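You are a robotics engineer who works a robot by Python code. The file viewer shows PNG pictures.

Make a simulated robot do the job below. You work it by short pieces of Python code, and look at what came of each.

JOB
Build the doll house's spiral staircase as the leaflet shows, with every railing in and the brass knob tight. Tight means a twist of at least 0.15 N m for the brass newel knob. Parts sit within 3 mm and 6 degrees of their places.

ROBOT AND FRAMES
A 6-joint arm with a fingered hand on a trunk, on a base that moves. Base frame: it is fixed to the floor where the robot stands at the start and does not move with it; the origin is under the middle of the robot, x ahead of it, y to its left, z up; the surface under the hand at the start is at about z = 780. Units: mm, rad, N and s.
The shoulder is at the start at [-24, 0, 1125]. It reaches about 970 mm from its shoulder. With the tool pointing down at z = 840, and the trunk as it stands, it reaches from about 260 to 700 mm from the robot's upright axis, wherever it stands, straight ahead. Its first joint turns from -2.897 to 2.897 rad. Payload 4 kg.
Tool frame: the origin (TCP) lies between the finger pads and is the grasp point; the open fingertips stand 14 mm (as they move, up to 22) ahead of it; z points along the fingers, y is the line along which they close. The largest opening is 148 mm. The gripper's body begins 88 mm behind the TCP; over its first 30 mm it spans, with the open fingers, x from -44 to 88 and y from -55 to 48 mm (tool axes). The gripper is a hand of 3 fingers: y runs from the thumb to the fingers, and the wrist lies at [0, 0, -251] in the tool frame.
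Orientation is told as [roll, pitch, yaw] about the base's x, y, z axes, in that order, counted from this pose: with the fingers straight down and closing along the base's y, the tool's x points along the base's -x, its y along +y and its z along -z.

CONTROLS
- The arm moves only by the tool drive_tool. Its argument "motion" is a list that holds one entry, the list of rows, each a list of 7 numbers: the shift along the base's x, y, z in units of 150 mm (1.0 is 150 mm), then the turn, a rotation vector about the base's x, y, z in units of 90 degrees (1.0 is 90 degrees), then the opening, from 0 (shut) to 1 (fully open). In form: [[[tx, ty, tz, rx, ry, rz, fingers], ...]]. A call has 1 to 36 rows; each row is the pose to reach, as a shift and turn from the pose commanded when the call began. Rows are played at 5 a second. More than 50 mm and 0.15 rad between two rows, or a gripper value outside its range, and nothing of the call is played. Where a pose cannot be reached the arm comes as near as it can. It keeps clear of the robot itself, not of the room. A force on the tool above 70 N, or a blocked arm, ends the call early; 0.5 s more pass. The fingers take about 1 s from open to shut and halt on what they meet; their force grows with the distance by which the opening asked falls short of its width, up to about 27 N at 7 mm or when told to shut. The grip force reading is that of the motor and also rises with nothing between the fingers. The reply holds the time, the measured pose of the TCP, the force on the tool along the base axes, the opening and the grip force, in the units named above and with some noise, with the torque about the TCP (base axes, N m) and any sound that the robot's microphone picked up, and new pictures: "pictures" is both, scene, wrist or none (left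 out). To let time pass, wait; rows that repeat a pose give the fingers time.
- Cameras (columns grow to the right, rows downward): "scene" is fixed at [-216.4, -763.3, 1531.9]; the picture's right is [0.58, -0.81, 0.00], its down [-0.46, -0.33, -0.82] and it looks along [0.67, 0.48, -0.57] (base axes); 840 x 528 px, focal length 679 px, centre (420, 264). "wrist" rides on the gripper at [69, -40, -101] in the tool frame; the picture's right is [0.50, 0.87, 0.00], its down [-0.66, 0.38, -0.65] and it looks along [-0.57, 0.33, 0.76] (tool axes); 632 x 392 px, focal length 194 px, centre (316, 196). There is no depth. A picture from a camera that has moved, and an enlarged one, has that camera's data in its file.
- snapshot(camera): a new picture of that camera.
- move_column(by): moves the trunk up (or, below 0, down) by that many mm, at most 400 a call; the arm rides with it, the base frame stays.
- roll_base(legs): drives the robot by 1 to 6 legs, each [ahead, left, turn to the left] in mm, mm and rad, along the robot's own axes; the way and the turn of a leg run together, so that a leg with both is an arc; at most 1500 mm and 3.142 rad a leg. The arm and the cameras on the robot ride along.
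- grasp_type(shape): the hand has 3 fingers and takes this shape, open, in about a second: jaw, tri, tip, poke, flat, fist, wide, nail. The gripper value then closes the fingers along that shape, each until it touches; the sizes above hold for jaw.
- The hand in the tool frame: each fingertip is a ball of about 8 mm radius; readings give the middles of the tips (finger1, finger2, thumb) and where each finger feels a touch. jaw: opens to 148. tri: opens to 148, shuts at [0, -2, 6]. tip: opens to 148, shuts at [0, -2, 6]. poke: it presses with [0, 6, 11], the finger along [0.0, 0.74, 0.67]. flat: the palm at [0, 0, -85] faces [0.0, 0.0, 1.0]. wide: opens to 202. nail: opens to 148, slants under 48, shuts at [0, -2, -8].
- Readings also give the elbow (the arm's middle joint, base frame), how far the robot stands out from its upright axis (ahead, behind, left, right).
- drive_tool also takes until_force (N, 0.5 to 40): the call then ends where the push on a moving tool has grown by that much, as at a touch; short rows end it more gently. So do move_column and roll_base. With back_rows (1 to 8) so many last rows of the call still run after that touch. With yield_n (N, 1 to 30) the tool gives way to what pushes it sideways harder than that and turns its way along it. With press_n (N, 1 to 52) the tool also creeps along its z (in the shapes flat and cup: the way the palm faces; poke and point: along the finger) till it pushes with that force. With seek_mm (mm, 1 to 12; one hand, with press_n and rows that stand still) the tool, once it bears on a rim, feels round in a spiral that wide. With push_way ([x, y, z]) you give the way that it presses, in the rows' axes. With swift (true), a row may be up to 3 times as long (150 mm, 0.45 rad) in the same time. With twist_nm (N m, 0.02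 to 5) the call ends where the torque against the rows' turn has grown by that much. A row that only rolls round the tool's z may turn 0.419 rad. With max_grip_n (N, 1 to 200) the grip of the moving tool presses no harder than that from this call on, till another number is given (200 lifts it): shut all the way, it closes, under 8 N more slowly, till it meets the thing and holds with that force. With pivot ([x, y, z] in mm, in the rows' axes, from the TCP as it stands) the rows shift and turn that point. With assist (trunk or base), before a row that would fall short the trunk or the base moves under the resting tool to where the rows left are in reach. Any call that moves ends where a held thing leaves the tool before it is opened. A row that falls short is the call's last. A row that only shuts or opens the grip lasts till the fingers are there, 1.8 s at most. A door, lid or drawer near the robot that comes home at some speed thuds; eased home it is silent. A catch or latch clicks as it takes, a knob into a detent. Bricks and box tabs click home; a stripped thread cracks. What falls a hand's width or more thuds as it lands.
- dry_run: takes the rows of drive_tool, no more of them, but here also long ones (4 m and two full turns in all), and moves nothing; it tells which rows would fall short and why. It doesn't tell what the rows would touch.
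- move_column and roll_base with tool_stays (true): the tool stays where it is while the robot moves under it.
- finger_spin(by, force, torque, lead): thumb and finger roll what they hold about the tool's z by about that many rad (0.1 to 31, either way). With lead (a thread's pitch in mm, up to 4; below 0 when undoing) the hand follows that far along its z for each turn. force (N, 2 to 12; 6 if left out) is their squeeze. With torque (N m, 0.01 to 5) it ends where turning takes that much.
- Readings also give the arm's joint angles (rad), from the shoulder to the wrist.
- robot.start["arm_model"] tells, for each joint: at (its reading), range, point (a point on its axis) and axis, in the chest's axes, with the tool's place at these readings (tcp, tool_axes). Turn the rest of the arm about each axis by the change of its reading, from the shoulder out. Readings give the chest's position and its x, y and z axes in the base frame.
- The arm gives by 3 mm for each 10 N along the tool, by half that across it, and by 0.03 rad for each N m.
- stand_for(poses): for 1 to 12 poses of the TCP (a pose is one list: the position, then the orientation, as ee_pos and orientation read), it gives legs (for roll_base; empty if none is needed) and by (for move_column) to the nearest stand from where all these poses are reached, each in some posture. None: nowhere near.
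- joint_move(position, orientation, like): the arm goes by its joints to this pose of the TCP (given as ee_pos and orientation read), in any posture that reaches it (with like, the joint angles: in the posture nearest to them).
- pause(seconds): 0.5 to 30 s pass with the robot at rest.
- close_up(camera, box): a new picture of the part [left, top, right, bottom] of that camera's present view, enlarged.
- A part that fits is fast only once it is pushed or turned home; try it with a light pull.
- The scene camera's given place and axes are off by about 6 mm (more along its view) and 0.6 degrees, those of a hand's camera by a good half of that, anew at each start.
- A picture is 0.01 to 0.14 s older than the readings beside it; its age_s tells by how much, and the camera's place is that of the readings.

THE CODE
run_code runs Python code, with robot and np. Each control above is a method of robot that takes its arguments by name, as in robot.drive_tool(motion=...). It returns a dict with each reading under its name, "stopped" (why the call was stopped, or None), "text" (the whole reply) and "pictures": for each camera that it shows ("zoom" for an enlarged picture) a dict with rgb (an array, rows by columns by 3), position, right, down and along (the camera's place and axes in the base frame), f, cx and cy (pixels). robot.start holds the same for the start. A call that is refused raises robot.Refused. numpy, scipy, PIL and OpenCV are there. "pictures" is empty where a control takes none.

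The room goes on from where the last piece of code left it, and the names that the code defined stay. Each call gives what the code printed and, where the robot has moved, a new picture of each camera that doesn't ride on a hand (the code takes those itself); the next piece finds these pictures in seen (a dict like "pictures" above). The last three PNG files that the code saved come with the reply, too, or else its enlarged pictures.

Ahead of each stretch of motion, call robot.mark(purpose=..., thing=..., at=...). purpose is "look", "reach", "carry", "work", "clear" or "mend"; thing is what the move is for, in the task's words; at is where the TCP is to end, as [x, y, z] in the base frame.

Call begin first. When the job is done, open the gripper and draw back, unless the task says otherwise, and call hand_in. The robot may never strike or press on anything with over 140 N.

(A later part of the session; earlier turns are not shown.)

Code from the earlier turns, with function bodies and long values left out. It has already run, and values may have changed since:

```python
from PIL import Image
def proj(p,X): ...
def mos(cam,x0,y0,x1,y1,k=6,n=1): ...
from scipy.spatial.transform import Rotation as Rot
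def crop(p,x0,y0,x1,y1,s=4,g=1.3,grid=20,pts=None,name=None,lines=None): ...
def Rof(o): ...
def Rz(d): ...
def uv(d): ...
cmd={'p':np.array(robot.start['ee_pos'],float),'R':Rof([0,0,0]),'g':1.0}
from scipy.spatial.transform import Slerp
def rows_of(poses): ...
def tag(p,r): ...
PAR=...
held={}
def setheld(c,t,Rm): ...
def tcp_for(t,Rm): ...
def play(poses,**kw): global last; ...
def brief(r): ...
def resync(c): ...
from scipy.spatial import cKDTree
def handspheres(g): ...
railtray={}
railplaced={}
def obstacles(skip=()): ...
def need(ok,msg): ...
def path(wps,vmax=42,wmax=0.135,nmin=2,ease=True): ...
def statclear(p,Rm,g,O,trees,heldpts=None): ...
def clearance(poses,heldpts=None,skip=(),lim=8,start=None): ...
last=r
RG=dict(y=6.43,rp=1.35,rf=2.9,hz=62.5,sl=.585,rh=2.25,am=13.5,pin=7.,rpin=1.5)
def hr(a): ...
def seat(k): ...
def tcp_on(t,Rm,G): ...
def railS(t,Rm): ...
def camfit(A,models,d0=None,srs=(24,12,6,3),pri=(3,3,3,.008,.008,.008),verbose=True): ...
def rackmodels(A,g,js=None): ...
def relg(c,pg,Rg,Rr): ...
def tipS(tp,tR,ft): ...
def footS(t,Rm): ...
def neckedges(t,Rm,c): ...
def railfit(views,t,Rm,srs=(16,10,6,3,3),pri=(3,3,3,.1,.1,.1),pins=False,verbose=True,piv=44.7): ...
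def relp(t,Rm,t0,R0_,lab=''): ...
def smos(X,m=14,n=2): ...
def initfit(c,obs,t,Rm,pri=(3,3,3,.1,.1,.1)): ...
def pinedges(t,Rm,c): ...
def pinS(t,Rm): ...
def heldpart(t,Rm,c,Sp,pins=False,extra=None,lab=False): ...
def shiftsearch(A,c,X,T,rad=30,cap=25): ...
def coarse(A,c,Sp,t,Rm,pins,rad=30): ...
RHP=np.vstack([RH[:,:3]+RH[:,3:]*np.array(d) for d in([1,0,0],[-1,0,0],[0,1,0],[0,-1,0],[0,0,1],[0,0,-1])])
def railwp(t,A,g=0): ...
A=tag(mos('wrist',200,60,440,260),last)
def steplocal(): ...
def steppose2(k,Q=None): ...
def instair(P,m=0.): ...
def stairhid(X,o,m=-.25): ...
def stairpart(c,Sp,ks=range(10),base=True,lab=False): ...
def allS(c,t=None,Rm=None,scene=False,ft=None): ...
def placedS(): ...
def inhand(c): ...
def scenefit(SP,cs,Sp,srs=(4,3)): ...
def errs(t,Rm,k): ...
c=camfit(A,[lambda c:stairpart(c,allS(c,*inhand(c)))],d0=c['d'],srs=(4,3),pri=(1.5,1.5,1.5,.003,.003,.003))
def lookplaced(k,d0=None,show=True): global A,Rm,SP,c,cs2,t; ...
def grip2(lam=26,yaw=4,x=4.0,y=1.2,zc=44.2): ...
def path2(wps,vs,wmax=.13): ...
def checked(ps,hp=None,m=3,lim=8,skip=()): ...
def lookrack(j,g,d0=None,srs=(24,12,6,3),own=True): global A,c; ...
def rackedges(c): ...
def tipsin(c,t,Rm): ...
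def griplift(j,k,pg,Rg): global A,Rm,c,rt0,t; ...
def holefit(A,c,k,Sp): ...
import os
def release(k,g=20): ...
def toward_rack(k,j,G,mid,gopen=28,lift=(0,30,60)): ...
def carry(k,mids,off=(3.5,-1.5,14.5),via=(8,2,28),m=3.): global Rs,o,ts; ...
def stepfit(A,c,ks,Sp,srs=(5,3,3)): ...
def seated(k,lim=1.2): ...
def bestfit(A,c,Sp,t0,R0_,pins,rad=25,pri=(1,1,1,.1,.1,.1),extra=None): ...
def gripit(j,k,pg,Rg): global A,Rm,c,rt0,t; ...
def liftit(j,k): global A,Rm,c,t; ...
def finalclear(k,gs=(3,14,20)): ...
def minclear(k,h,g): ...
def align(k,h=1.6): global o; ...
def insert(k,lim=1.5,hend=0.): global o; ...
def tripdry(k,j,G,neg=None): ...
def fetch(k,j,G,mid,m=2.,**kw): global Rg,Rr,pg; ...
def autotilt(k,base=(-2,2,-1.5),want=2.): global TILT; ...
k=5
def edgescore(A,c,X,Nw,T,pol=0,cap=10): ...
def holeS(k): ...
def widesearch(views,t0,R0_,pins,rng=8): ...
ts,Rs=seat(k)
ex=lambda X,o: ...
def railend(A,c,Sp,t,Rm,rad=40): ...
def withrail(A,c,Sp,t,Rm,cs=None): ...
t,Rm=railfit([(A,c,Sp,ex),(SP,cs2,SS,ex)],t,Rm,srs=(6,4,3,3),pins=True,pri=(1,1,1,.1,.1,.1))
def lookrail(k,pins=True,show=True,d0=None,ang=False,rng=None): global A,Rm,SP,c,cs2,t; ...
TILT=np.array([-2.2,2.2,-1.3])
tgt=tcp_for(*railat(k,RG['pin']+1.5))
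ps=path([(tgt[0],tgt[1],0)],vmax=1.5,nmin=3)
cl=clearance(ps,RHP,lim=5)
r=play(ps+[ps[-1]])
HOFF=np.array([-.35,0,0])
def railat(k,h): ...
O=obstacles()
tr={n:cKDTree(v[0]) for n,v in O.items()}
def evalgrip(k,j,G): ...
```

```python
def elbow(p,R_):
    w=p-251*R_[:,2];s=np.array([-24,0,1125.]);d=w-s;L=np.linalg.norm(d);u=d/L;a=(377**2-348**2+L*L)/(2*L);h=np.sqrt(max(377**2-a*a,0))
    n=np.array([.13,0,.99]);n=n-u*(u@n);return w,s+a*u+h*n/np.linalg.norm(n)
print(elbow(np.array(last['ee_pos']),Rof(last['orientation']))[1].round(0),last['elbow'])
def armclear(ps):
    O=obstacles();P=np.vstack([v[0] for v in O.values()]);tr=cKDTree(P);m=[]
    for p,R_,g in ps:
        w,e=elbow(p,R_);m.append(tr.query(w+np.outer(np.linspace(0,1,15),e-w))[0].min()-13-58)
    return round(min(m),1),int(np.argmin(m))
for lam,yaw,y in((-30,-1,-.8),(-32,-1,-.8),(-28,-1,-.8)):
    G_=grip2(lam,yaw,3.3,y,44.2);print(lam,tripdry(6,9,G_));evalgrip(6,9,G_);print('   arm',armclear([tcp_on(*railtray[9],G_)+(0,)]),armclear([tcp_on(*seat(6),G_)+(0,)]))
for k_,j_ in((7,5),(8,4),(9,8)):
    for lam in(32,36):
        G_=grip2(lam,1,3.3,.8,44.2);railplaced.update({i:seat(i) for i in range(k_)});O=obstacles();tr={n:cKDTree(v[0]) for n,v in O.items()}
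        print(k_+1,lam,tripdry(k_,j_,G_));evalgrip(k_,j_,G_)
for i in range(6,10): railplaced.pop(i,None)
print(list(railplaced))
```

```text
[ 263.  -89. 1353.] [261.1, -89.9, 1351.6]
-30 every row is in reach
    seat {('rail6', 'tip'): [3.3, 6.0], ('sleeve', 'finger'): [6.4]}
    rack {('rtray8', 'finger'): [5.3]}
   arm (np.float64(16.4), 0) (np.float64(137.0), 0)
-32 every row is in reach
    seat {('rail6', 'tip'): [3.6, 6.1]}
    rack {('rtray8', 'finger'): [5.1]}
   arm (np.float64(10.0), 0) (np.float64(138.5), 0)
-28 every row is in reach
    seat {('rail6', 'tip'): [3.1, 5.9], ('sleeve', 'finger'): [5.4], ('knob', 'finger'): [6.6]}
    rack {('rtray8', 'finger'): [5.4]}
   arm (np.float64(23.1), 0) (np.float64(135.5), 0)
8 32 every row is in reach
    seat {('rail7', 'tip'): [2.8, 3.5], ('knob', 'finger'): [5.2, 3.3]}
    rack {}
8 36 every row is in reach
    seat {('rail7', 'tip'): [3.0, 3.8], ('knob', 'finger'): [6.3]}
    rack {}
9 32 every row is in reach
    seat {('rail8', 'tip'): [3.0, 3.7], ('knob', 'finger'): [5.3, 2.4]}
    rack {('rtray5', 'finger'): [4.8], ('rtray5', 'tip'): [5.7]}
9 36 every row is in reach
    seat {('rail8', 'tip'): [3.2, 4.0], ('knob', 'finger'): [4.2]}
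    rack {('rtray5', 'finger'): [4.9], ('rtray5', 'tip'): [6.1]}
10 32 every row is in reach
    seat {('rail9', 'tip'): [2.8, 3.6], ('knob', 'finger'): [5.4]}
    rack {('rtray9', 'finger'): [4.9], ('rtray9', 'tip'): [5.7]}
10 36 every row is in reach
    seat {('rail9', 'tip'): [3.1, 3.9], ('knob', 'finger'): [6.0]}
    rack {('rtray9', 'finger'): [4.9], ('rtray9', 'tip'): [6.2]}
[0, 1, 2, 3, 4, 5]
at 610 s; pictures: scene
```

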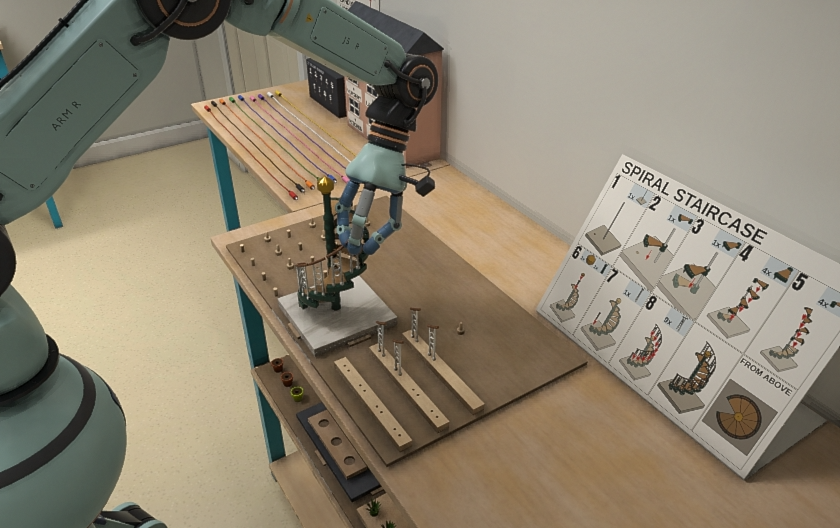

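```python
def toward_rack(k,j,G,mid,gopen=28,lift=(0,30,60),s0=1,s1=1,f0=.01):
    Rs=seat(k)[1];p0=cmd['p'].copy();R0_=cmd['R'].copy();Rr=railtray[j][1];pg,Rg=tcp_on(*railtray[j],G)
    F=(np.array(last['fingertips'])@R0_.T+p0-seat(k)[0])@Rs;xi=F[:,0].min();xo=np.sort(F[:,0])[1];dx=float(np.clip(-(xi+xo)/2-.5,-2,2));print('dx',round(dx,2))
    A0=PAR[f'st{k}'][0]-2.5-(360 if k>=6 else 0);dA=158.3-A0
    base=lambda f:Slerp([0,1],Rot.from_matrix([R0_,Rz(-dA)@Rg]))(min(1,f)).as_matrix()
    Ri=lambda f:Rz(dA*f)@base(f)
    wps=[(p0+Rs@[dx*.8,5*s0,10],R0_,23/148),(p0+Rs@[dx,17*s0,33],R0_,25/148),(p0+Rs@lift,Ri(f0),gopen/148)]
    wps+=[(np.array(p,float),Ri(f),gopen/148) for p,f in mid]+[(pg+Rr@[0,12*s1,72],Ri(.98),gopen/148),(pg+Rr@[0,6*s1,32],Rg,gopen/148),(pg,Rg,gopen/148)]
    return path2(wps,[10,18,28]+[40]*(len(mid)+1)+[26,16]),pg,Rg,Rr
Gcw=grip2(-28,-1,3.3,-.8,44.2);resync(c)
mid=[([448,-275,1015],.45)]
ps,pg,Rg,Rr=toward_rack(5,9,Gcw,mid,lift=(6,30,60),s1=-.4)
print(len(ps),clearance(ps,lim=25),armclear(ps));print(np.round([np.r_[q[0],elbow(q[0],q[1])[0]] for q in ps],0))
print(robot.dry_run(motion=[rows_of(ps)])['text'].split('fingertips')[0])
```

```text
dx 0.64
25 {('pole', 'finger'): (11.0, 0), ('step8', 'tip'): (14.6, 0), ('step9', 'finger'): (11.3, 0), ('step9', 'tip'): (12.1, 0), ('step10', 'finger'): (7.2, 0), ('step10', 'tip'): (11.8, 0), ('rail5', 'tip'): (8.3, 0), ('rail6', 'tip'): (3.4, 0), ('sleeve', 'finger'): (6.0, 0), ('sleeve', 'tip'): (13.3, 1), ('knob', 'finger'): (14.4, 2), ('rtray8', 'tip'): (7.3, 21), ('rtray9', 'tip'): (5.0, 22), ('rtray8', 'finger'): (8.3, 22), ('rtray9', 'finger'): (14.5, 24)} (np.float64(23.1), 24)
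[[ 427. -194.  969.  550. -195. 1188.]
 [ 432. -195.  981.  556. -196. 1199.]
 [ 441. -197.  997.  565. -197. 1216.]
 [ 453. -203. 1024.  574. -205. 1243.]
 [ 453. -211. 1025.  564. -219. 1250.]
 [ 453. -221. 1024.  550. -233. 1255.]
 [ 452. -231. 1023.  535. -247. 1260.]
 [ 451. -242. 1022.  519. -259. 1263.]
 [ 451. -253. 1020.  503. -269. 1265.]
 [ 450. -263. 1018.  487. -277. 1266.]
 [ 449. -272. 1016.  471. -281. 1266.]
 [ 447. -279. 1013.  461. -279. 1264.]
 [ 445. -286. 1009.  457. -272. 1259.]
 [ 443. -292. 1002.  454. -264. 1251.]
 [ 440. -299.  994.  451. -257. 1241.]
 [ 436. -305.  984.  451. -249. 1228.]
 [ 433. -310.  972.  451. -241. 1213.]
 [ 430. -315.  959.  454. -233. 1195.]
 [ 428. -319.  945.  458. -226. 1176.]
 [ 427. -322.  929.  465. -218. 1155.]
 [ 426. -323.  907.  469. -216. 1130.]
 [ 425. -325.  882.  471. -216. 1104.]
 [ 425. -326.  865.  470. -217. 1086.]
 [ 425. -326.  856.  470. -218. 1077.]
 [ 425. -327.  853.  470. -218. 1075.]]
every row is in reach
at 610 s; pictures: scene
```

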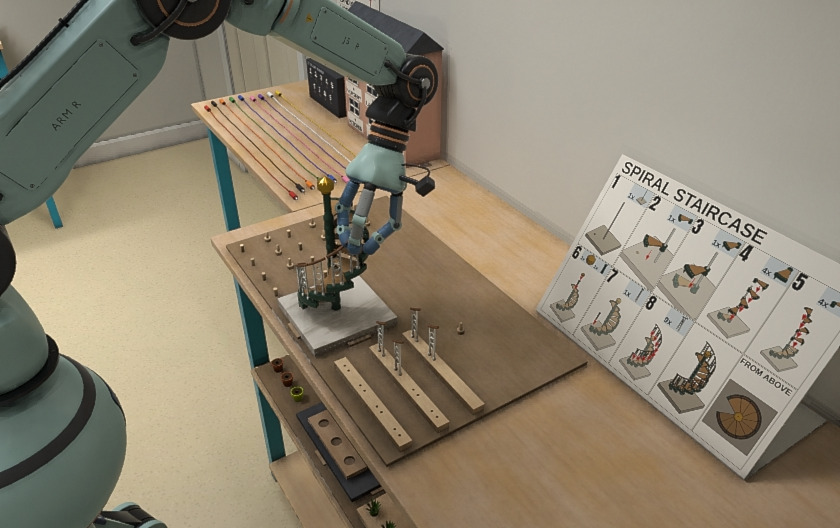

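```python
fetch(6,9,Gcw,mid,lift=(6,30,60),s1=-.4)
```

```text
dx 0.64
25 rows {('step10', 'finger'): (7.2, 0), ('rail6', 'tip'): (3.4, 0), ('sleeve', 'finger'): (6.0, 0), ('rtray8', 'tip'): (7.3, 21), ('rtray9', 'tip'): (5.0, 22)}
t=615.9 ee_pos=[423.6, -326.6, 851.6] force=[0.3, 1.4, 0.4] mean force=[-0.01, -0.06, -0.1] torque=[-0.01, 0.04, 0.02] grip_width=28.2 gripper_force=0.1
camfit 220/252 rms 0.61 d [-0.56 -0.72  1.87] [ 0.02  0.08 -0.1 ] sd [0.01 0.02 0.03]
rel. to grip pose [1.22 1.13 0.47] [ 0.06 -0.76  0.14]
at 616 s; pictures: scene, a.png
```

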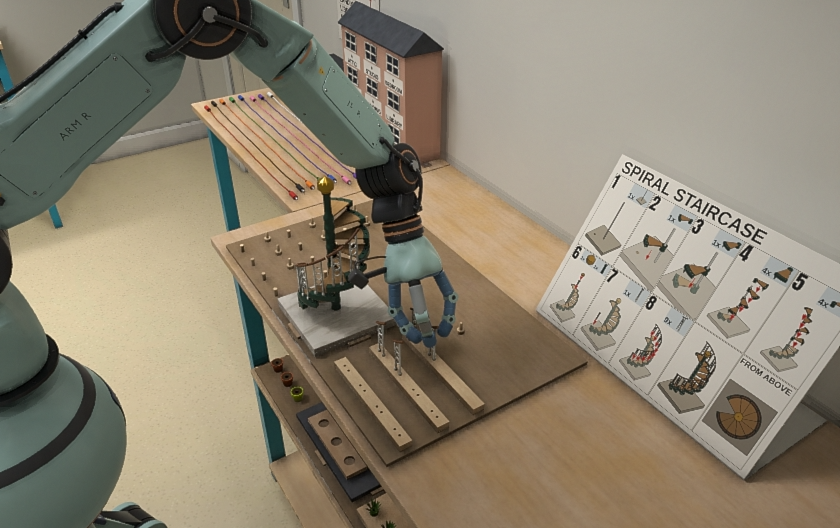

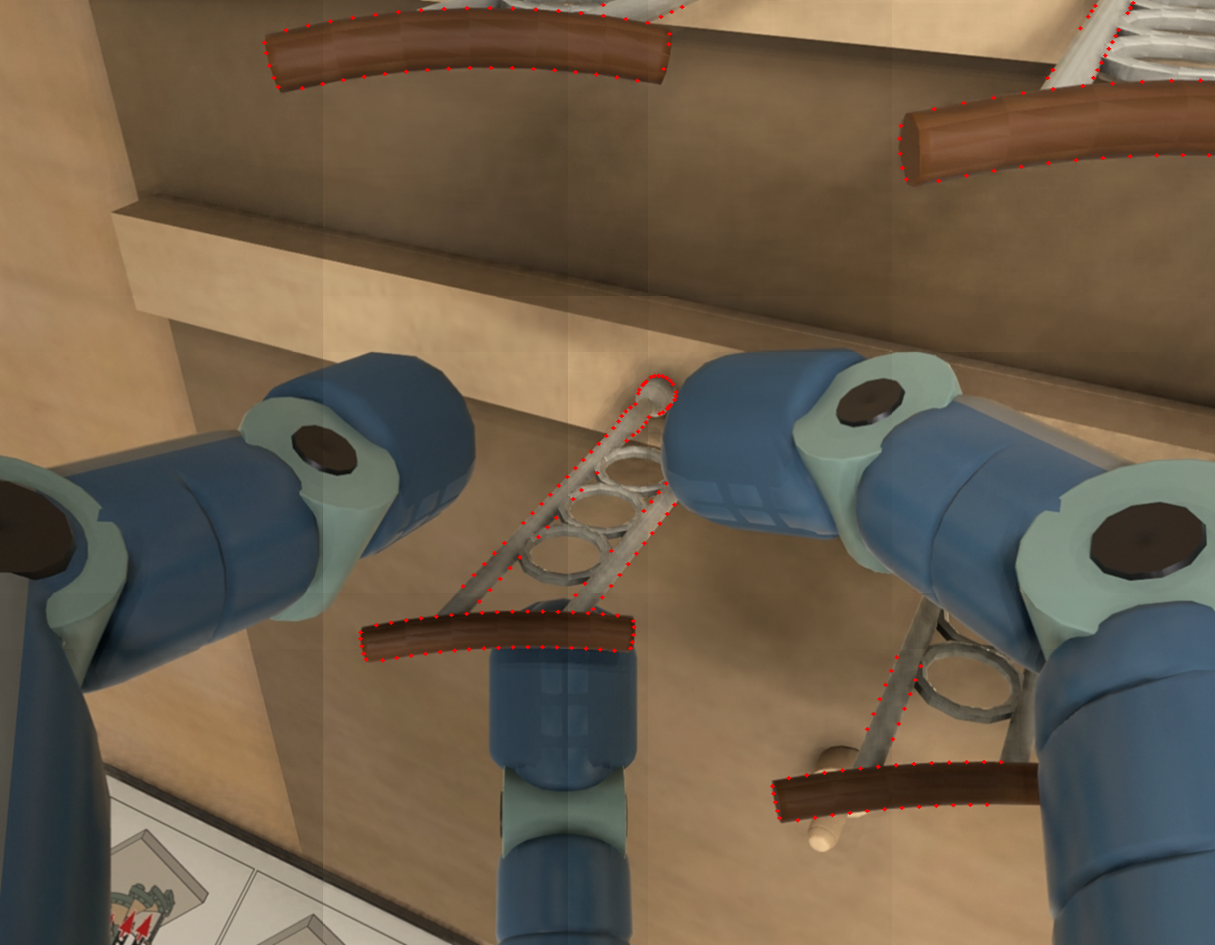

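```python
gripit(9,6,pg,Rg);crop(A,350,300,1050,900,s=1.5,g=1.4,grid=0,pts=proj(c,railfit.pts[0]),name='b.png')
liftit(9,6);finalclear(6);crop(A,350,300,1050,900,s=1.5,g=1.4,grid=0,pts=proj(c,railfit.pts[0]),name='a.png');
```

```text
t=617.9 ee_pos=[426.0, -327.1, 851.7] force=[0.0, -0.1, -0.9] mean force=[-0.24, 0.07, 0.13] torque=[-0.01, 0.03, -0.02] grip_width=3.3 gripper_force=3.8 [[5.1, 2.1, 4.7], [-9.0, 4.4, 6.0], [-0.5, -9.7, 5.3]] [[1.6, 1.3, 7.0], [-4.4, 2.5, 5.2], None]
camfit 98/120 rms 0.59 d [-0.83  0.21  1.94] [-0.2   0.48 -0.12] sd [0.02 0.03 0.06]
rel. to grip pose [-0.6  -0.06  0.64] [ 0.14 -0.38  0.14]
coarse [-12.   3.] [-40.   7.]
railfit ['58/74 0.65'] sd [0.36 0.25 0.42] [0.1  0.19 0.35]
in rack offset [1.31 0.09 3.96] rot [-3.23 -0.58  3.13]
tips in railing frame [[4.8, -8.0, 39.6], [-8.2, -2.0, 41.2], [6.6, 3.4, 45.8]]
Traceback (most recent call last):
  File "code234", line 1, in <module>
    gripit(9,6,pg,Rg);crop(A,350,300,1050,900,s=1.5,g=1.4,grid=0,pts=proj(c,railfit.pts[0]),name='b.png')
    ~~~~~~^^^^^^^^^^^
  File "code214", line 9, in gripit
    need(np.linalg.norm(t-rt0[0])<4 and Rot.from_matrix(Rm@rt0[1].T).magnitude()<.15 and railfit.frac[0]>.7,'railing moved')
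    ~~~~^^^^^^^^^^^^^^^^^^^^^^^^^^^^^^^^^^^^^^^^^^^^^^^^^^^^^^^^^^^^^^^^^^^^^^^^^^^^^^^^^^^^^^^^^^^^^^^^^^^^^^^^^^^^^^^^^^^^
  File "code37", line 4, in need
    if not ok: raise Halt(msg)
               ^^^^^^^^^^^^^^^
Halt: railing moved
at 618 s; pictures: scene, a.png, b.png
```

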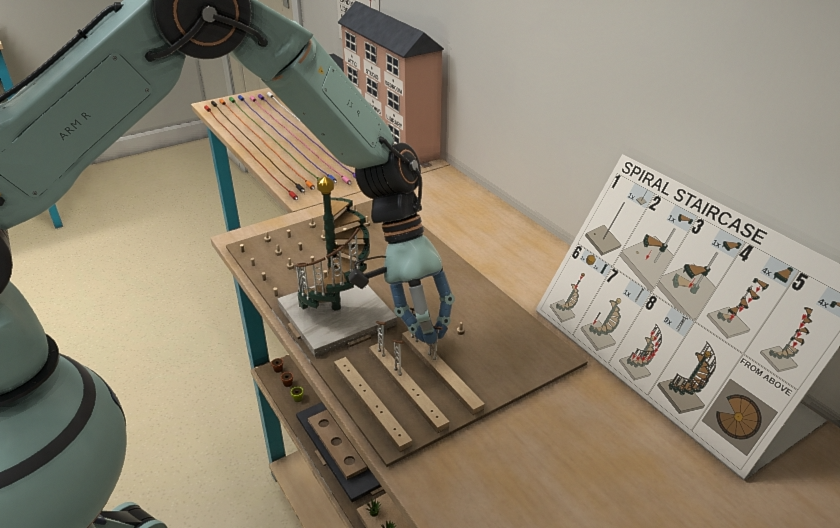

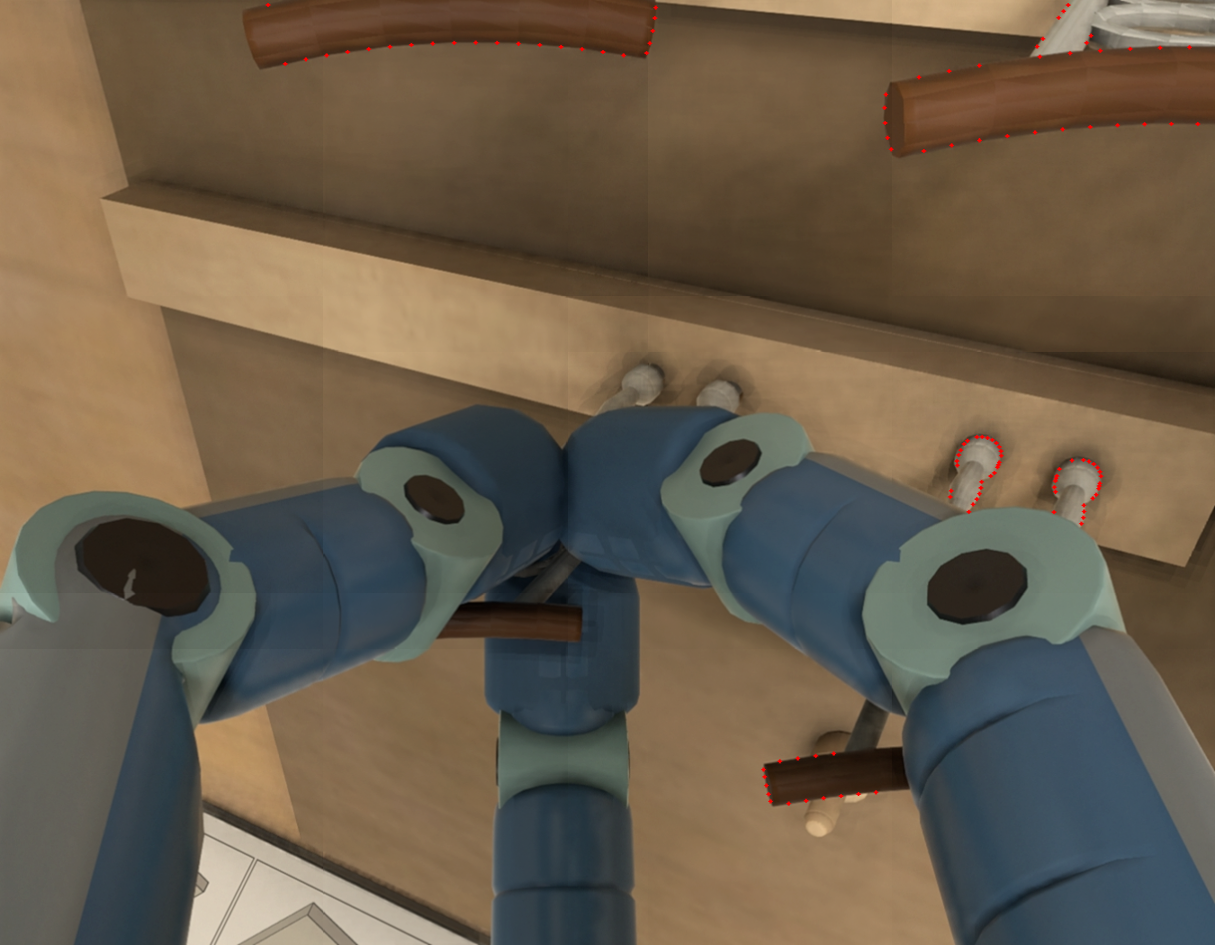

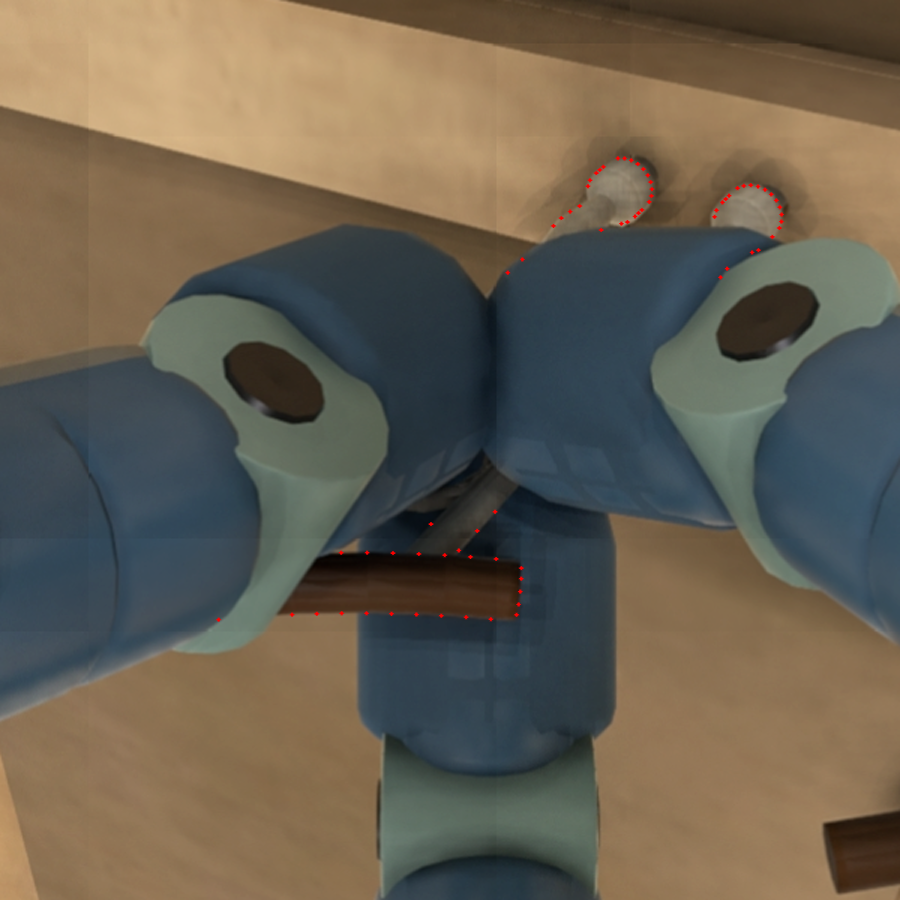

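```python
def twoview(t,Rm,pins,srs=(10,6,4,3,3)):
    SP,cs=smos([t-[0,0,12],t+[0,0,70]]);cs=dict(cs);others=np.vstack([np.zeros((0,4))]+[railS(*v) for i,v in railtray.items() if np.linalg.norm(v[0]-t)>30])
    SS=np.vstack([allS(c,scene=True),others]);Sp=allS(c)
    t,Rm=railfit([(A,c,Sp),(SP,cs,SS)],t,Rm,srs=srs,pins=pins,pri=(2,2,2,.1,.1,.1))
    i1=crop(A,400,300,1000,800,s=1.7,g=1.4,grid=0,pts=proj(c,railfit.pts[0]));i2=crop(SP,0,0,SP['rgb'].shape[1],SP['rgb'].shape[0],s=2.2,g=1.4,grid=0,pts=proj(cs,railfit.pts[1]) if len(railfit.pts)>1 else None)
    hh=max(i1.shape[0],i2.shape[0]);Image.fromarray(np.hstack([np.pad(i,((0,hh-i.shape[0]),(0,0),(0,0))) for i in(i1,i2)])).save('a.png');return t,Rm
v=t-c['position'];v/=np.linalg.norm(v)
t,Rm=twoview(t+2.5*v,Rm,False);relp(t,Rm,*rt0,'in rack');tipsin(c,t,Rm);os.replace('a.png','b.png')
need(np.linalg.norm((t-rt0[0])[:2])<1.2 and railfit.frac[0]>.6,'fit')
liftit(9,6);t1=t.copy();t,Rm=twoview(t+1.5*v,Rm,True);print('bias',(Rm.T@(t-t1)).round(2));relp(t,Rm,*rt0);tipsin(c,t,Rm);setheld(c,t,Rm);finalclear(6)
```

```text
railfit ['51/74 0.65', '88/112 0.75'] sd [0.05 0.04 0.06] [0.07 0.07 0.27]
in rack offset [0.02 0.81 1.57] rot [-3.74 -1.61  3.57]
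tips in railing frame [[6.7, -9.3, 41.7], [-6.2, -3.3, 43.6], [8.8, 1.9, 48.0]]
t=620.0 ee_pos=[425.5, -327.3, 878.3] force=[-0.9, 0.4, 0.3] torque=[0.02, -0.01, -0.02] grip_width=3.1 gripper_force=4.0 [[5.1, 2.1, 4.7], [-9.0, 4.4, 6.0], [-0.5, -9.7, 5.3]] [[1.2, 0.9, 5.7], [-4.0, 1.7, 6.3], None]
camfit 114/144 rms 0.57 d [-0.06 -0.39  0.54] [-0.27  0.29  0.13] sd [0.07 0.04 0.14]
coarse [-10.  26.] [  2. -11.]
railfit ['70/77 0.79'] sd [0.29 0.24 0.4 ] [0.09 0.14 0.32]
slip offset [-2.96  0.9   0.98] rot [1.7  4.64 3.13]
 offset [-3.76  2.2  27.64] rot [-2.23  3.39  6.81]
tips in railing frame [[5.8, -9.4, 41.6], [-6.9, -2.7, 42.3], [8.0, 1.9, 47.8]]
railfit ['63/77 0.73', '120/141 0.77'] sd [0.04 0.04 0.06] [0.05 0.05 0.22]
bias [-0.26  0.28 -0.53]
 offset [-4.08  2.42 27.12] rot [-2.27  3.16  7.05]
tips in railing frame [[6.2, -9.8, 42.1], [-6.4, -3.0, 42.8], [8.4, 1.6, 48.3]]
3 {('rail6', 'tip'): 1.1}
14 {('rail6', 'tip'): 2.9, ('sleeve', 'finger'): 4.1}
20 {('rail6', 'tip'): 3.7, ('sleeve', 'finger'): 2.9}
hand in railing frame: tips centre [ 3.39 -4.92 43.05] axis [-0.116 -0.498  0.859]
at 620 s; pictures: scene, b.png, a.png
```

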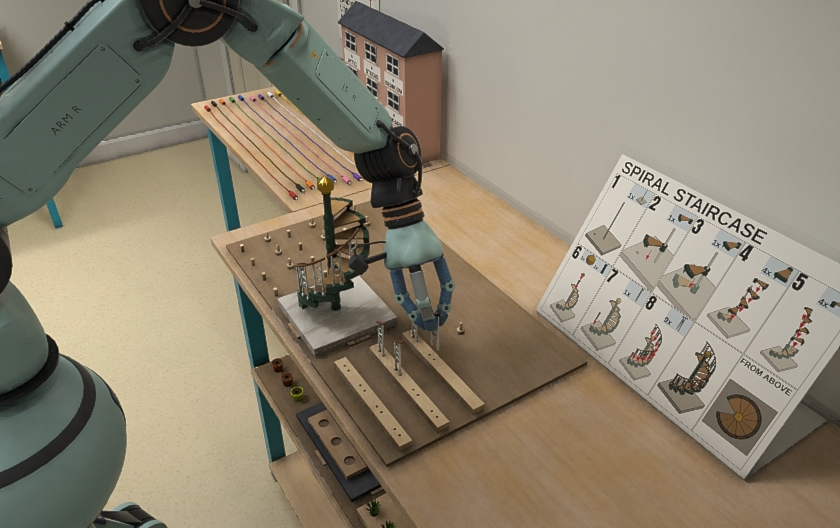

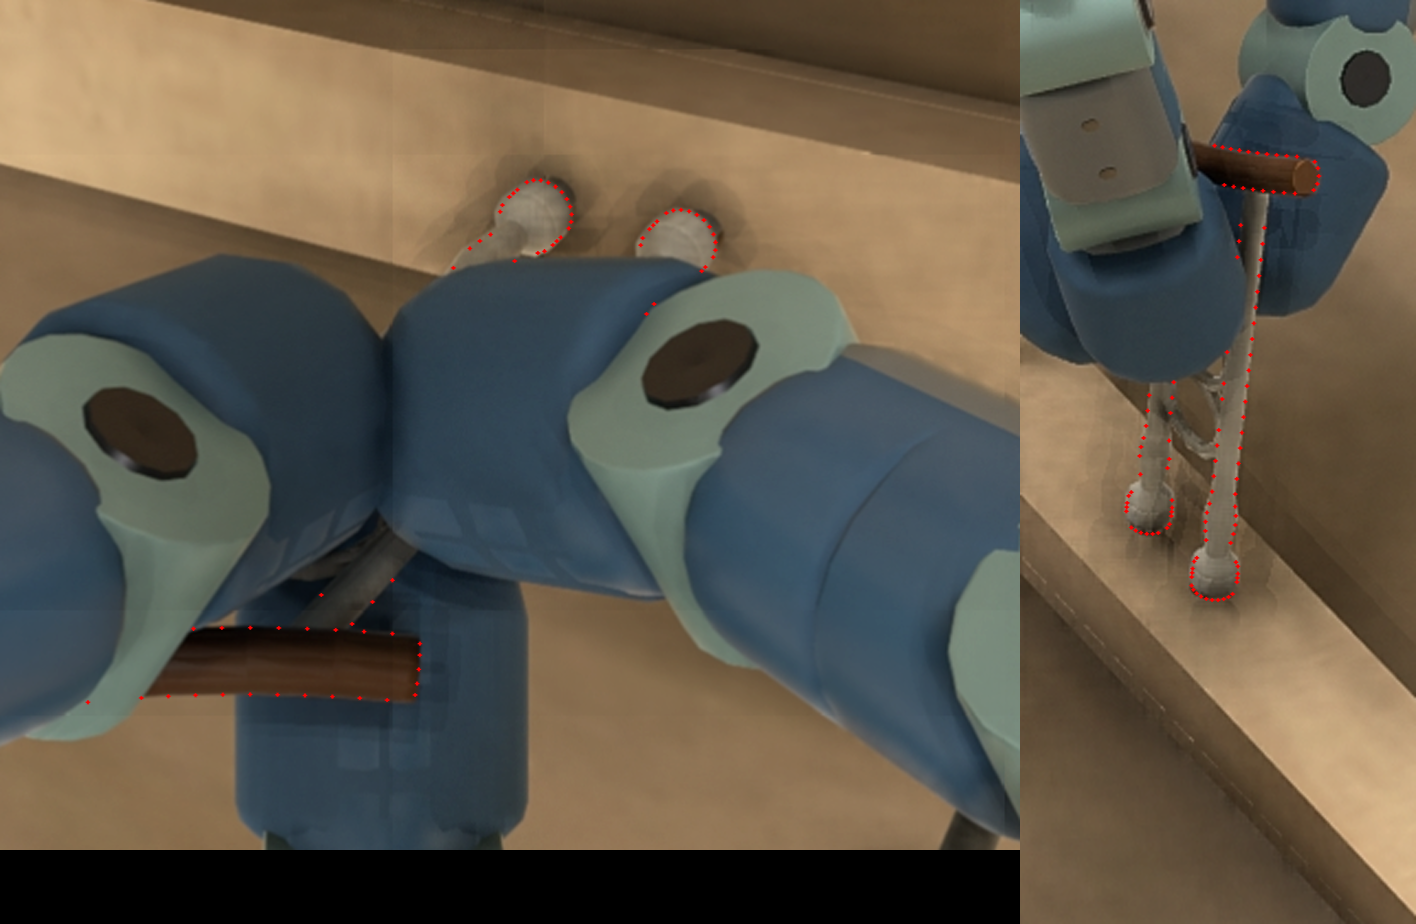

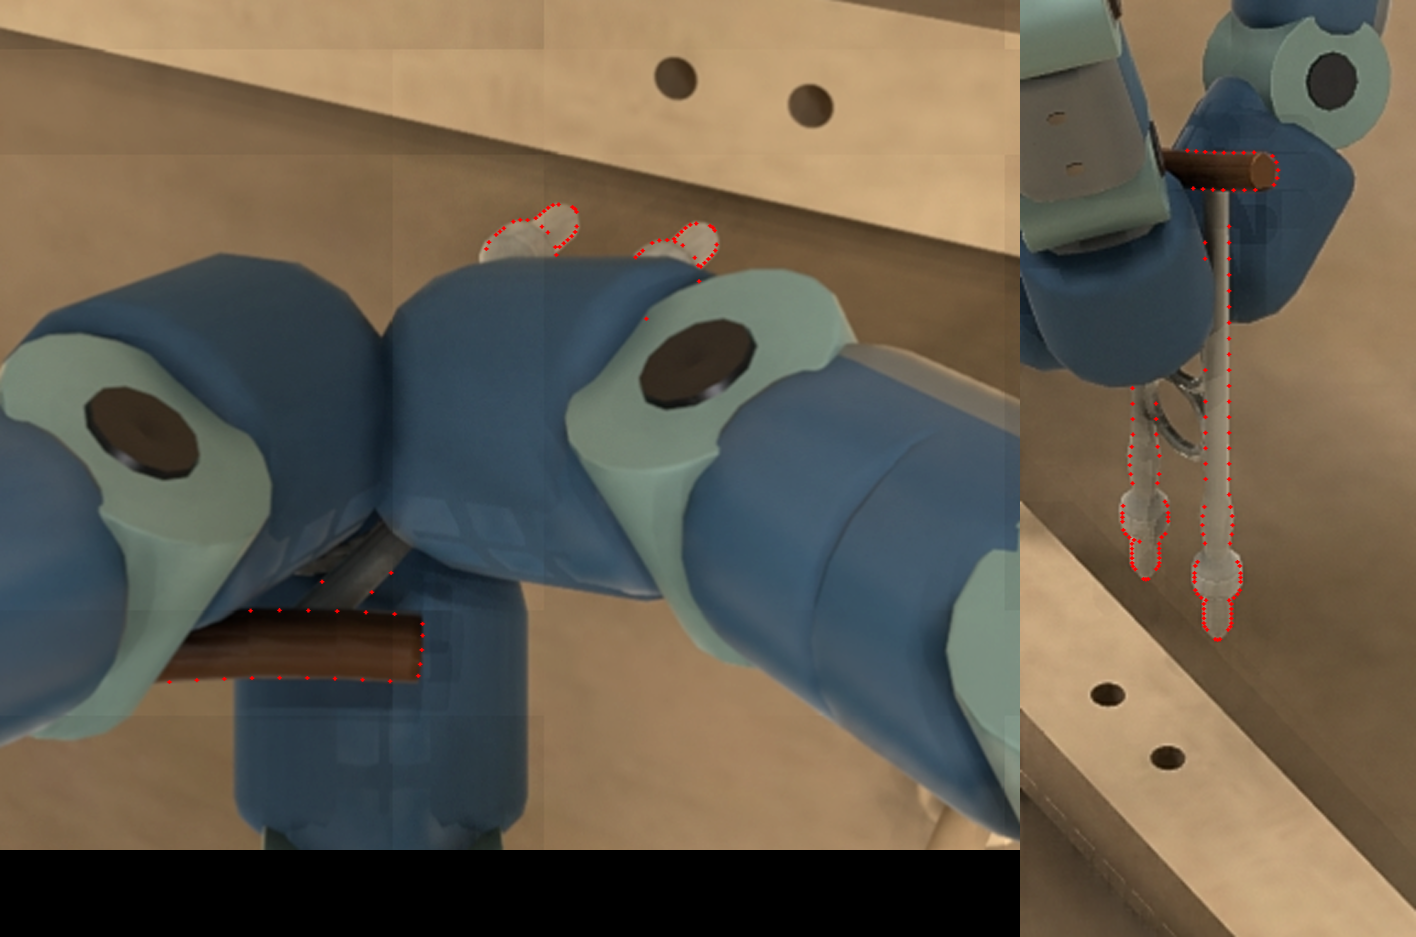

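```python
k=6
def carryplan(k,mids,off,via,first=35):
    global ts,Rs
    ts,Rs=seat(k);A0=PAR[f'st{k}'][0]-2.5-(360 if k>=6 else 0);hov=ts+Rs@off
    R1=Rz(-158.3)@(cmd['R']@held['R']);Sl=Slerp([0,1],Rot.from_matrix([R1,np.eye(3)]))
    def wp(p,f): return tcp_for(np.array(p,float),Rz(158.3+f*(A0-158.3))@Sl(min(1,3*f)).as_matrix())+(0,)
    t0=cmd['p']+cmd['R']@held['t']
    wps=[wp(t0+[0,0,first],.03)]+[wp(p,f) for p,f in mids]+[wp(hov+Rs@via,.985),wp(hov,1)]
    return path2(wps,[26]+[36]*len(mids)+[28,14],wmax=.14)
ps=carryplan(6,[([430,-322,910],.25),([440,-295,950],.55),([455,-245,975],.83)],(4,-3,15),(14,-6,24))
print(len(ps),clearance(ps,RHP,lim=14),armclear(ps));print(robot.dry_run(motion=[rows_of(ps)])['text'].split('fingertips')[0])
for dy in(0,-3,-6,-10):
    ex_=[(p,Rz(dy)@R_,0) for p,R_ in (tcp_for(ts+[0,0,15],Rs),tcp_for(ts,Rs))]
    print(dy,robot.dry_run(motion=[rows_of(ps[::3]+ex_)])['text'].split('fingertips')[0][:200].strip())
```

```text
33 {('rtray8', 'finger'): (11.4, 0), ('rtray8', 'tip'): (8.5, 0), ('rail6', 'held'): (5.4, 32), ('step8', 'held'): (6.1, 32), ('rail6', 'tip'): (-0.9, 32), ('knob', 'finger'): (6.3, 32), ('step7', 'held'): (7.1, 32), ('sleeve', 'finger'): (10.8, 32)} (np.float64(52.3), 0)
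every row is in reach

0 every row is in reach
-3 every row is in reach
-6 every row is in reach
-10 every row is in reach
at 620 s; pictures: scene
```

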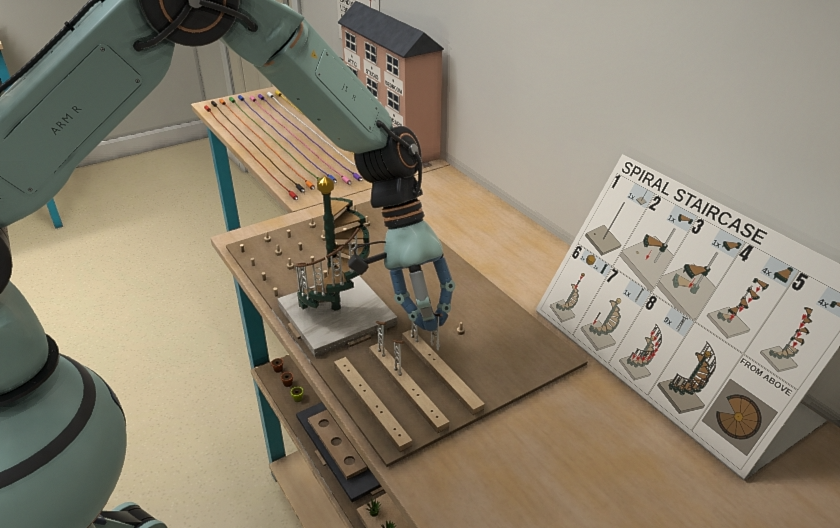

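```python
_hs=handspheres
FT=[None]
def handspheres(g):
    Sp,lab=_hs(g)
    if FT[0] is not None and g<8/148:
        Sp=Sp.copy()
        for i,f in enumerate(FT[0]):
            r_=np.hypot(f[0],f[1]);Sp[13*i:13*i+13]=_hs((2*r_-16)/148)[0][13*i:13*i+13]
    return Sp,lab
FT[0]=last['fingertips'];HOFF=np.array([-.2,0,0])
O=obstacles();tr={n:cKDTree(v[0]) for n,v in O.items()}
for TILT in([0,0,0],[0,2,1],[-1,2.5,1.5],[-1.5,2.5,1.5]):
    print(TILT,[[(n[0],round(v,1)) for n,v in statclear(*tcp_for(*railat(k,h)),g/148,O,tr).items() if v<5] for h,g in((12,4),(10,4),(6,4),(1,4),(1,18))])
for off in((4,-3,15),(6,-1,17),(7,-1,16),(6,-2,19)):
    ps=carryplan(6,[([430,-322,910],.25),([440,-295,950],.55),([455,-245,975],.83)],off,(14,-2,24));print(off,len(ps),clearance(ps,RHP,lim=9))
```

```text
[0, 0, 0] [[('rail6', -2.7), ('knob', 3.0)], [('rail6', -2.6), ('knob', 3.9)], [('rail6', -2.6)], [('rail6', -0.9)], [('rail6', 3.2), ('sleeve', 3.2)]]
[0, 2, 1] [[('rail6', -0.8), ('knob', 4.7)], [('rail6', -0.8)], [('rail6', -0.5)], [('rail6', 1.0)], [('rail6', 4.9)]]
[-1, 2.5, 1.5] [[('rail6', 0.2), ('knob', 3.8)], [('rail6', 0.1), ('knob', 4.5)], [('rail6', -0.1)], [('rail6', 1.4)], [('sleeve', 4.8)]]
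[-1.5, 2.5, 1.5] [[('rail6', 0.4), ('knob', 3.1)], [('rail6', 0.1), ('knob', 3.8)], [('rail6', -0.2)], [('rail6', 1.3)], [('sleeve', 4.1)]]
(4, -3, 15) 33 {('step8', 'held'): (6.1, 32), ('rail6', 'tip'): (-0.9, 32), ('rail6', 'held'): (5.4, 32), ('knob', 'finger'): (6.2, 32), ('step7', 'held'): (7.1, 32)}
(6, -1, 17) 33 {('step8', 'held'): (4.7, 32), ('rail6', 'tip'): (1.7, 32), ('knob', 'finger'): (5.0, 32), ('rail6', 'held'): (8.3, 32)}
(7, -1, 16) 33 {('step8', 'held'): (5.2, 32), ('rail6', 'tip'): (1.1, 32), ('knob', 'finger'): (5.8, 32), ('step7', 'held'): (8.5, 32), ('rail6', 'held'): (9.0, 32)}
(6, -2, 19) 33 {('step8', 'held'): (6.2, 32), ('rail6', 'tip'): (2.2, 32), ('rail6', 'held'): (7.5, 32), ('knob', 'finger'): (5.5, 32)}
at 620 s; pictures: none, as the robot has not moved
```

```python
ps=carryplan(6,[([430,-322,910],.25),([440,-295,950],.55),([455,-245,975],.83)],(6.5,-2,20.5),(14,-2,22));checked(ps,RHP,m=2.5,lim=9)
r=play(ps+[ps[-1]]*2);print(brief(r),r['fingertips'],r.get('touch'),r['joint angles']);need(not r['stopped'],'stopped');FT[0]=last['fingertips']
A=tag(mos('wrist',240,85,425,245),last);PS=placedS()
c=camfit(A,[lambda c:stairpart(c,np.vstack([allS(c,*inhand(c)),PS]))],srs=(16,8,4,3),pri=(1.5,1.5,1.5,.003,.003,.003))
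tq,Rq=inhand(c);crop(A,0,0,1110,960,s=1.2,g=1.5,grid=100,pts=proj(c,np.vstack([c['X'],heldpart(tq,Rq,c,allS(c),True)[0]])),name='a.png')
SP,cs=smos([ts-[0,0,20],ts+[0,0,100]],m=25);crop(SP,0,0,SP['rgb'].shape[1],SP['rgb'].shape[0],s=2,g=1.4,grid=100,pts=proj(cs,heldpart(tq,Rq,cs,allS(c,scene=True),True)[0]),name='b.png');
```

```text
33 rows {('step8', 'held'): (6.9, 32), ('rail6', 'tip'): (3.3, 32), ('knob', 'finger'): (5.6, 32), ('rail6', 'held'): (7.9, 32)}
t=627.0 ee_pos=[441.2, -199.0, 1001.2] force=[0.8, -0.1, -0.5] mean force=[0.11, 0.01, -0.22] torque=[0.01, 0.02, 0.02] grip_width=4.1 gripper_force=4.3 [[5.6, 2.4, 3.9], [-9.0, 4.0, 5.3], [0.7, -7.8, 5.4]] [[-0.9, 0.2, 5.4], [-3.1, 1.0, 5.2], [-2.4, -2.2, 3.5]] [0.586, 0.227, 0.0, 2.14, 1.073, 0.466, 1.93]
camfit 328/401 rms 0.74 d [ 1.43  0.78 -0.22] [-0.04 -0.15 -0.18] sd [0.06 0.06 0.06]
at 627 s; pictures: scene, a.png, b.png
```

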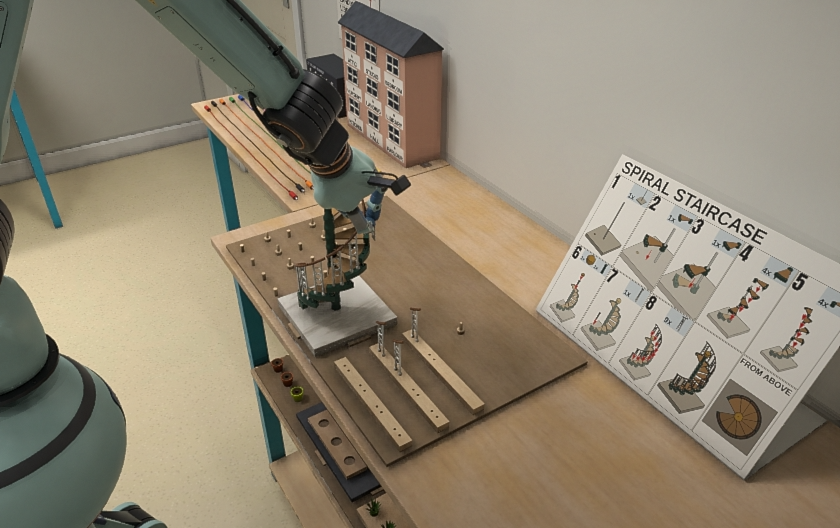

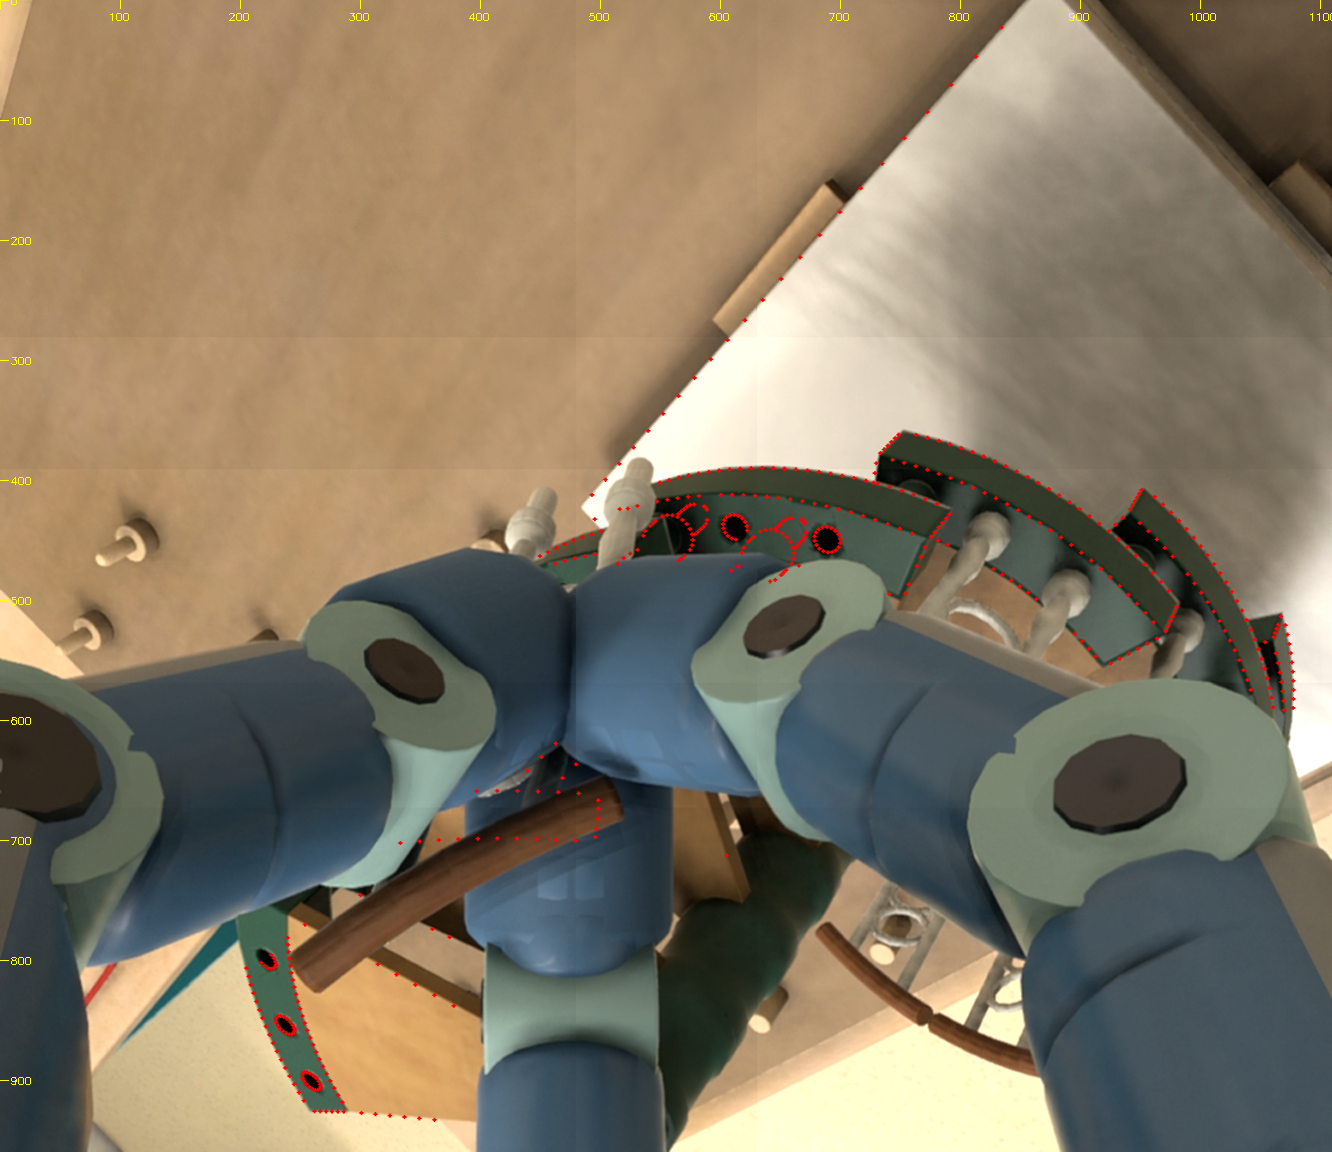

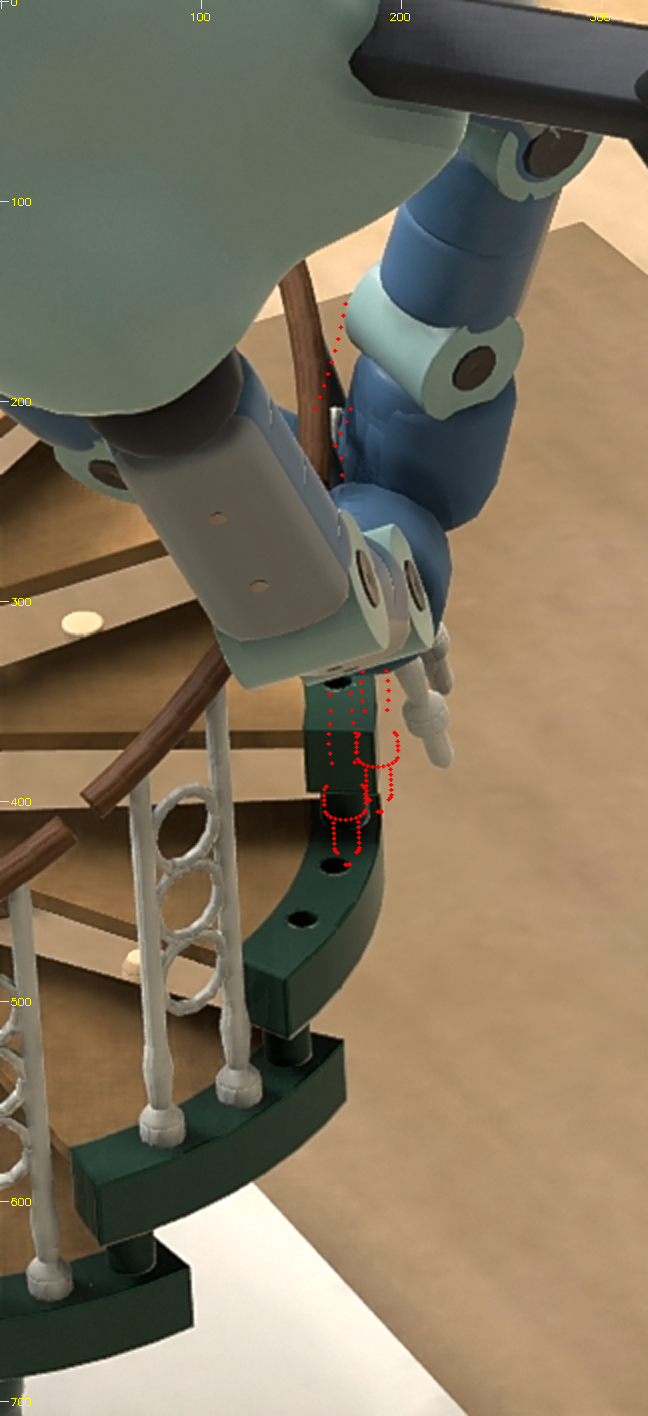

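```python
cs2=scenefit(SP,cs,np.vstack([allS(c,scene=True),PS]));Sp=allS(c);SS=np.vstack([allS(c,scene=True),PS])
obs=[(c,[0,6.43,1.7],(531/1.2,527/1.2)),(c,[0,-6.43,1.7],(630/1.2,497/1.2)),(c,hr(13.38),(306/1.2,977/1.2)),(c,hr(-13.38),(618/1.2,800/1.2)),(cs2,[0,-6.43,1.7],(427/2,718/2)),(cs2,[0,-6.43,-7.5],(441/2,760/2))]
t,Rm=initfit(c,obs,tq,Rq,pri=(10,10,10,1,1,1));relp(t,Rm,tq,Rq,'slip')
t,Rm=railfit([(A,c,Sp),(SP,cs2,SS)],t,Rm,srs=(6,4,3,3),pins=True,pri=(2,2,2,.1,.1,.1));relp(t,Rm,tq,Rq,'slip');relp(t,Rm,ts,Rs,'vs seat');tipsin(c,t,Rm)
crop(A,200,350,700,860,s=2,g=1.5,grid=0,pts=proj(c,railfit.pts[0]),name='a.png')
crop(SP,100,100,300,420,s=3,g=1.4,grid=0,pts=proj(cs2,railfit.pts[1]),name='b.png')
resync(c);setheld(c,t,Rm);finalclear(6);GR=held['R'].T;print('finger2 dir',(GR@uv(150)).round(3),'cam dir',(GR@uv(-30)).round(3))
```

```text
scene shift [0.69 0.41] 294 322
slip offset [ 4.96 14.96  6.04] rot [ 17.76 -10.21  15.05]
railfit ['95/126 0.70', '75/88 0.83'] sd [0.06 0.06 0.09] [0.06 0.06 0.17]
slip offset [ 4.16 15.31  5.75] rot [17.73 -9.52 15.94]
vs seat offset [11.17 14.59 24.84] rot [17.59 -9.19 15.53]
tips in railing frame [[3.2, -14.2, 42.7], [-6.7, -3.3, 42.7], [8.5, -4.1, 43.4]]
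3 {('pole', 'finger'): -0.7, ('rail6', 'tip'): -5.2, ('sleeve', 'finger'): -5.8, ('knob', 'finger'): -7.6}
14 {('pole', 'finger'): -3.5, ('rail6', 'tip'): -3.7, ('sleeve', 'finger'): -8.5, ('knob', 'finger'): -9.7}
20 {('pole', 'finger'): -5.0, ('rail6', 'tip'): -2.3, ('sleeve', 'finger'): -10.1, ('knob', 'finger'): -11.0}
hand in railing frame: tips centre [ 1.91 -7.96 41.63] axis [-0.057 -0.184  0.981]
finger2 dir [-0.917  0.399  0.022] cam dir [ 0.917 -0.399 -0.022]
at 627 s; pictures: a.png, b.png
```

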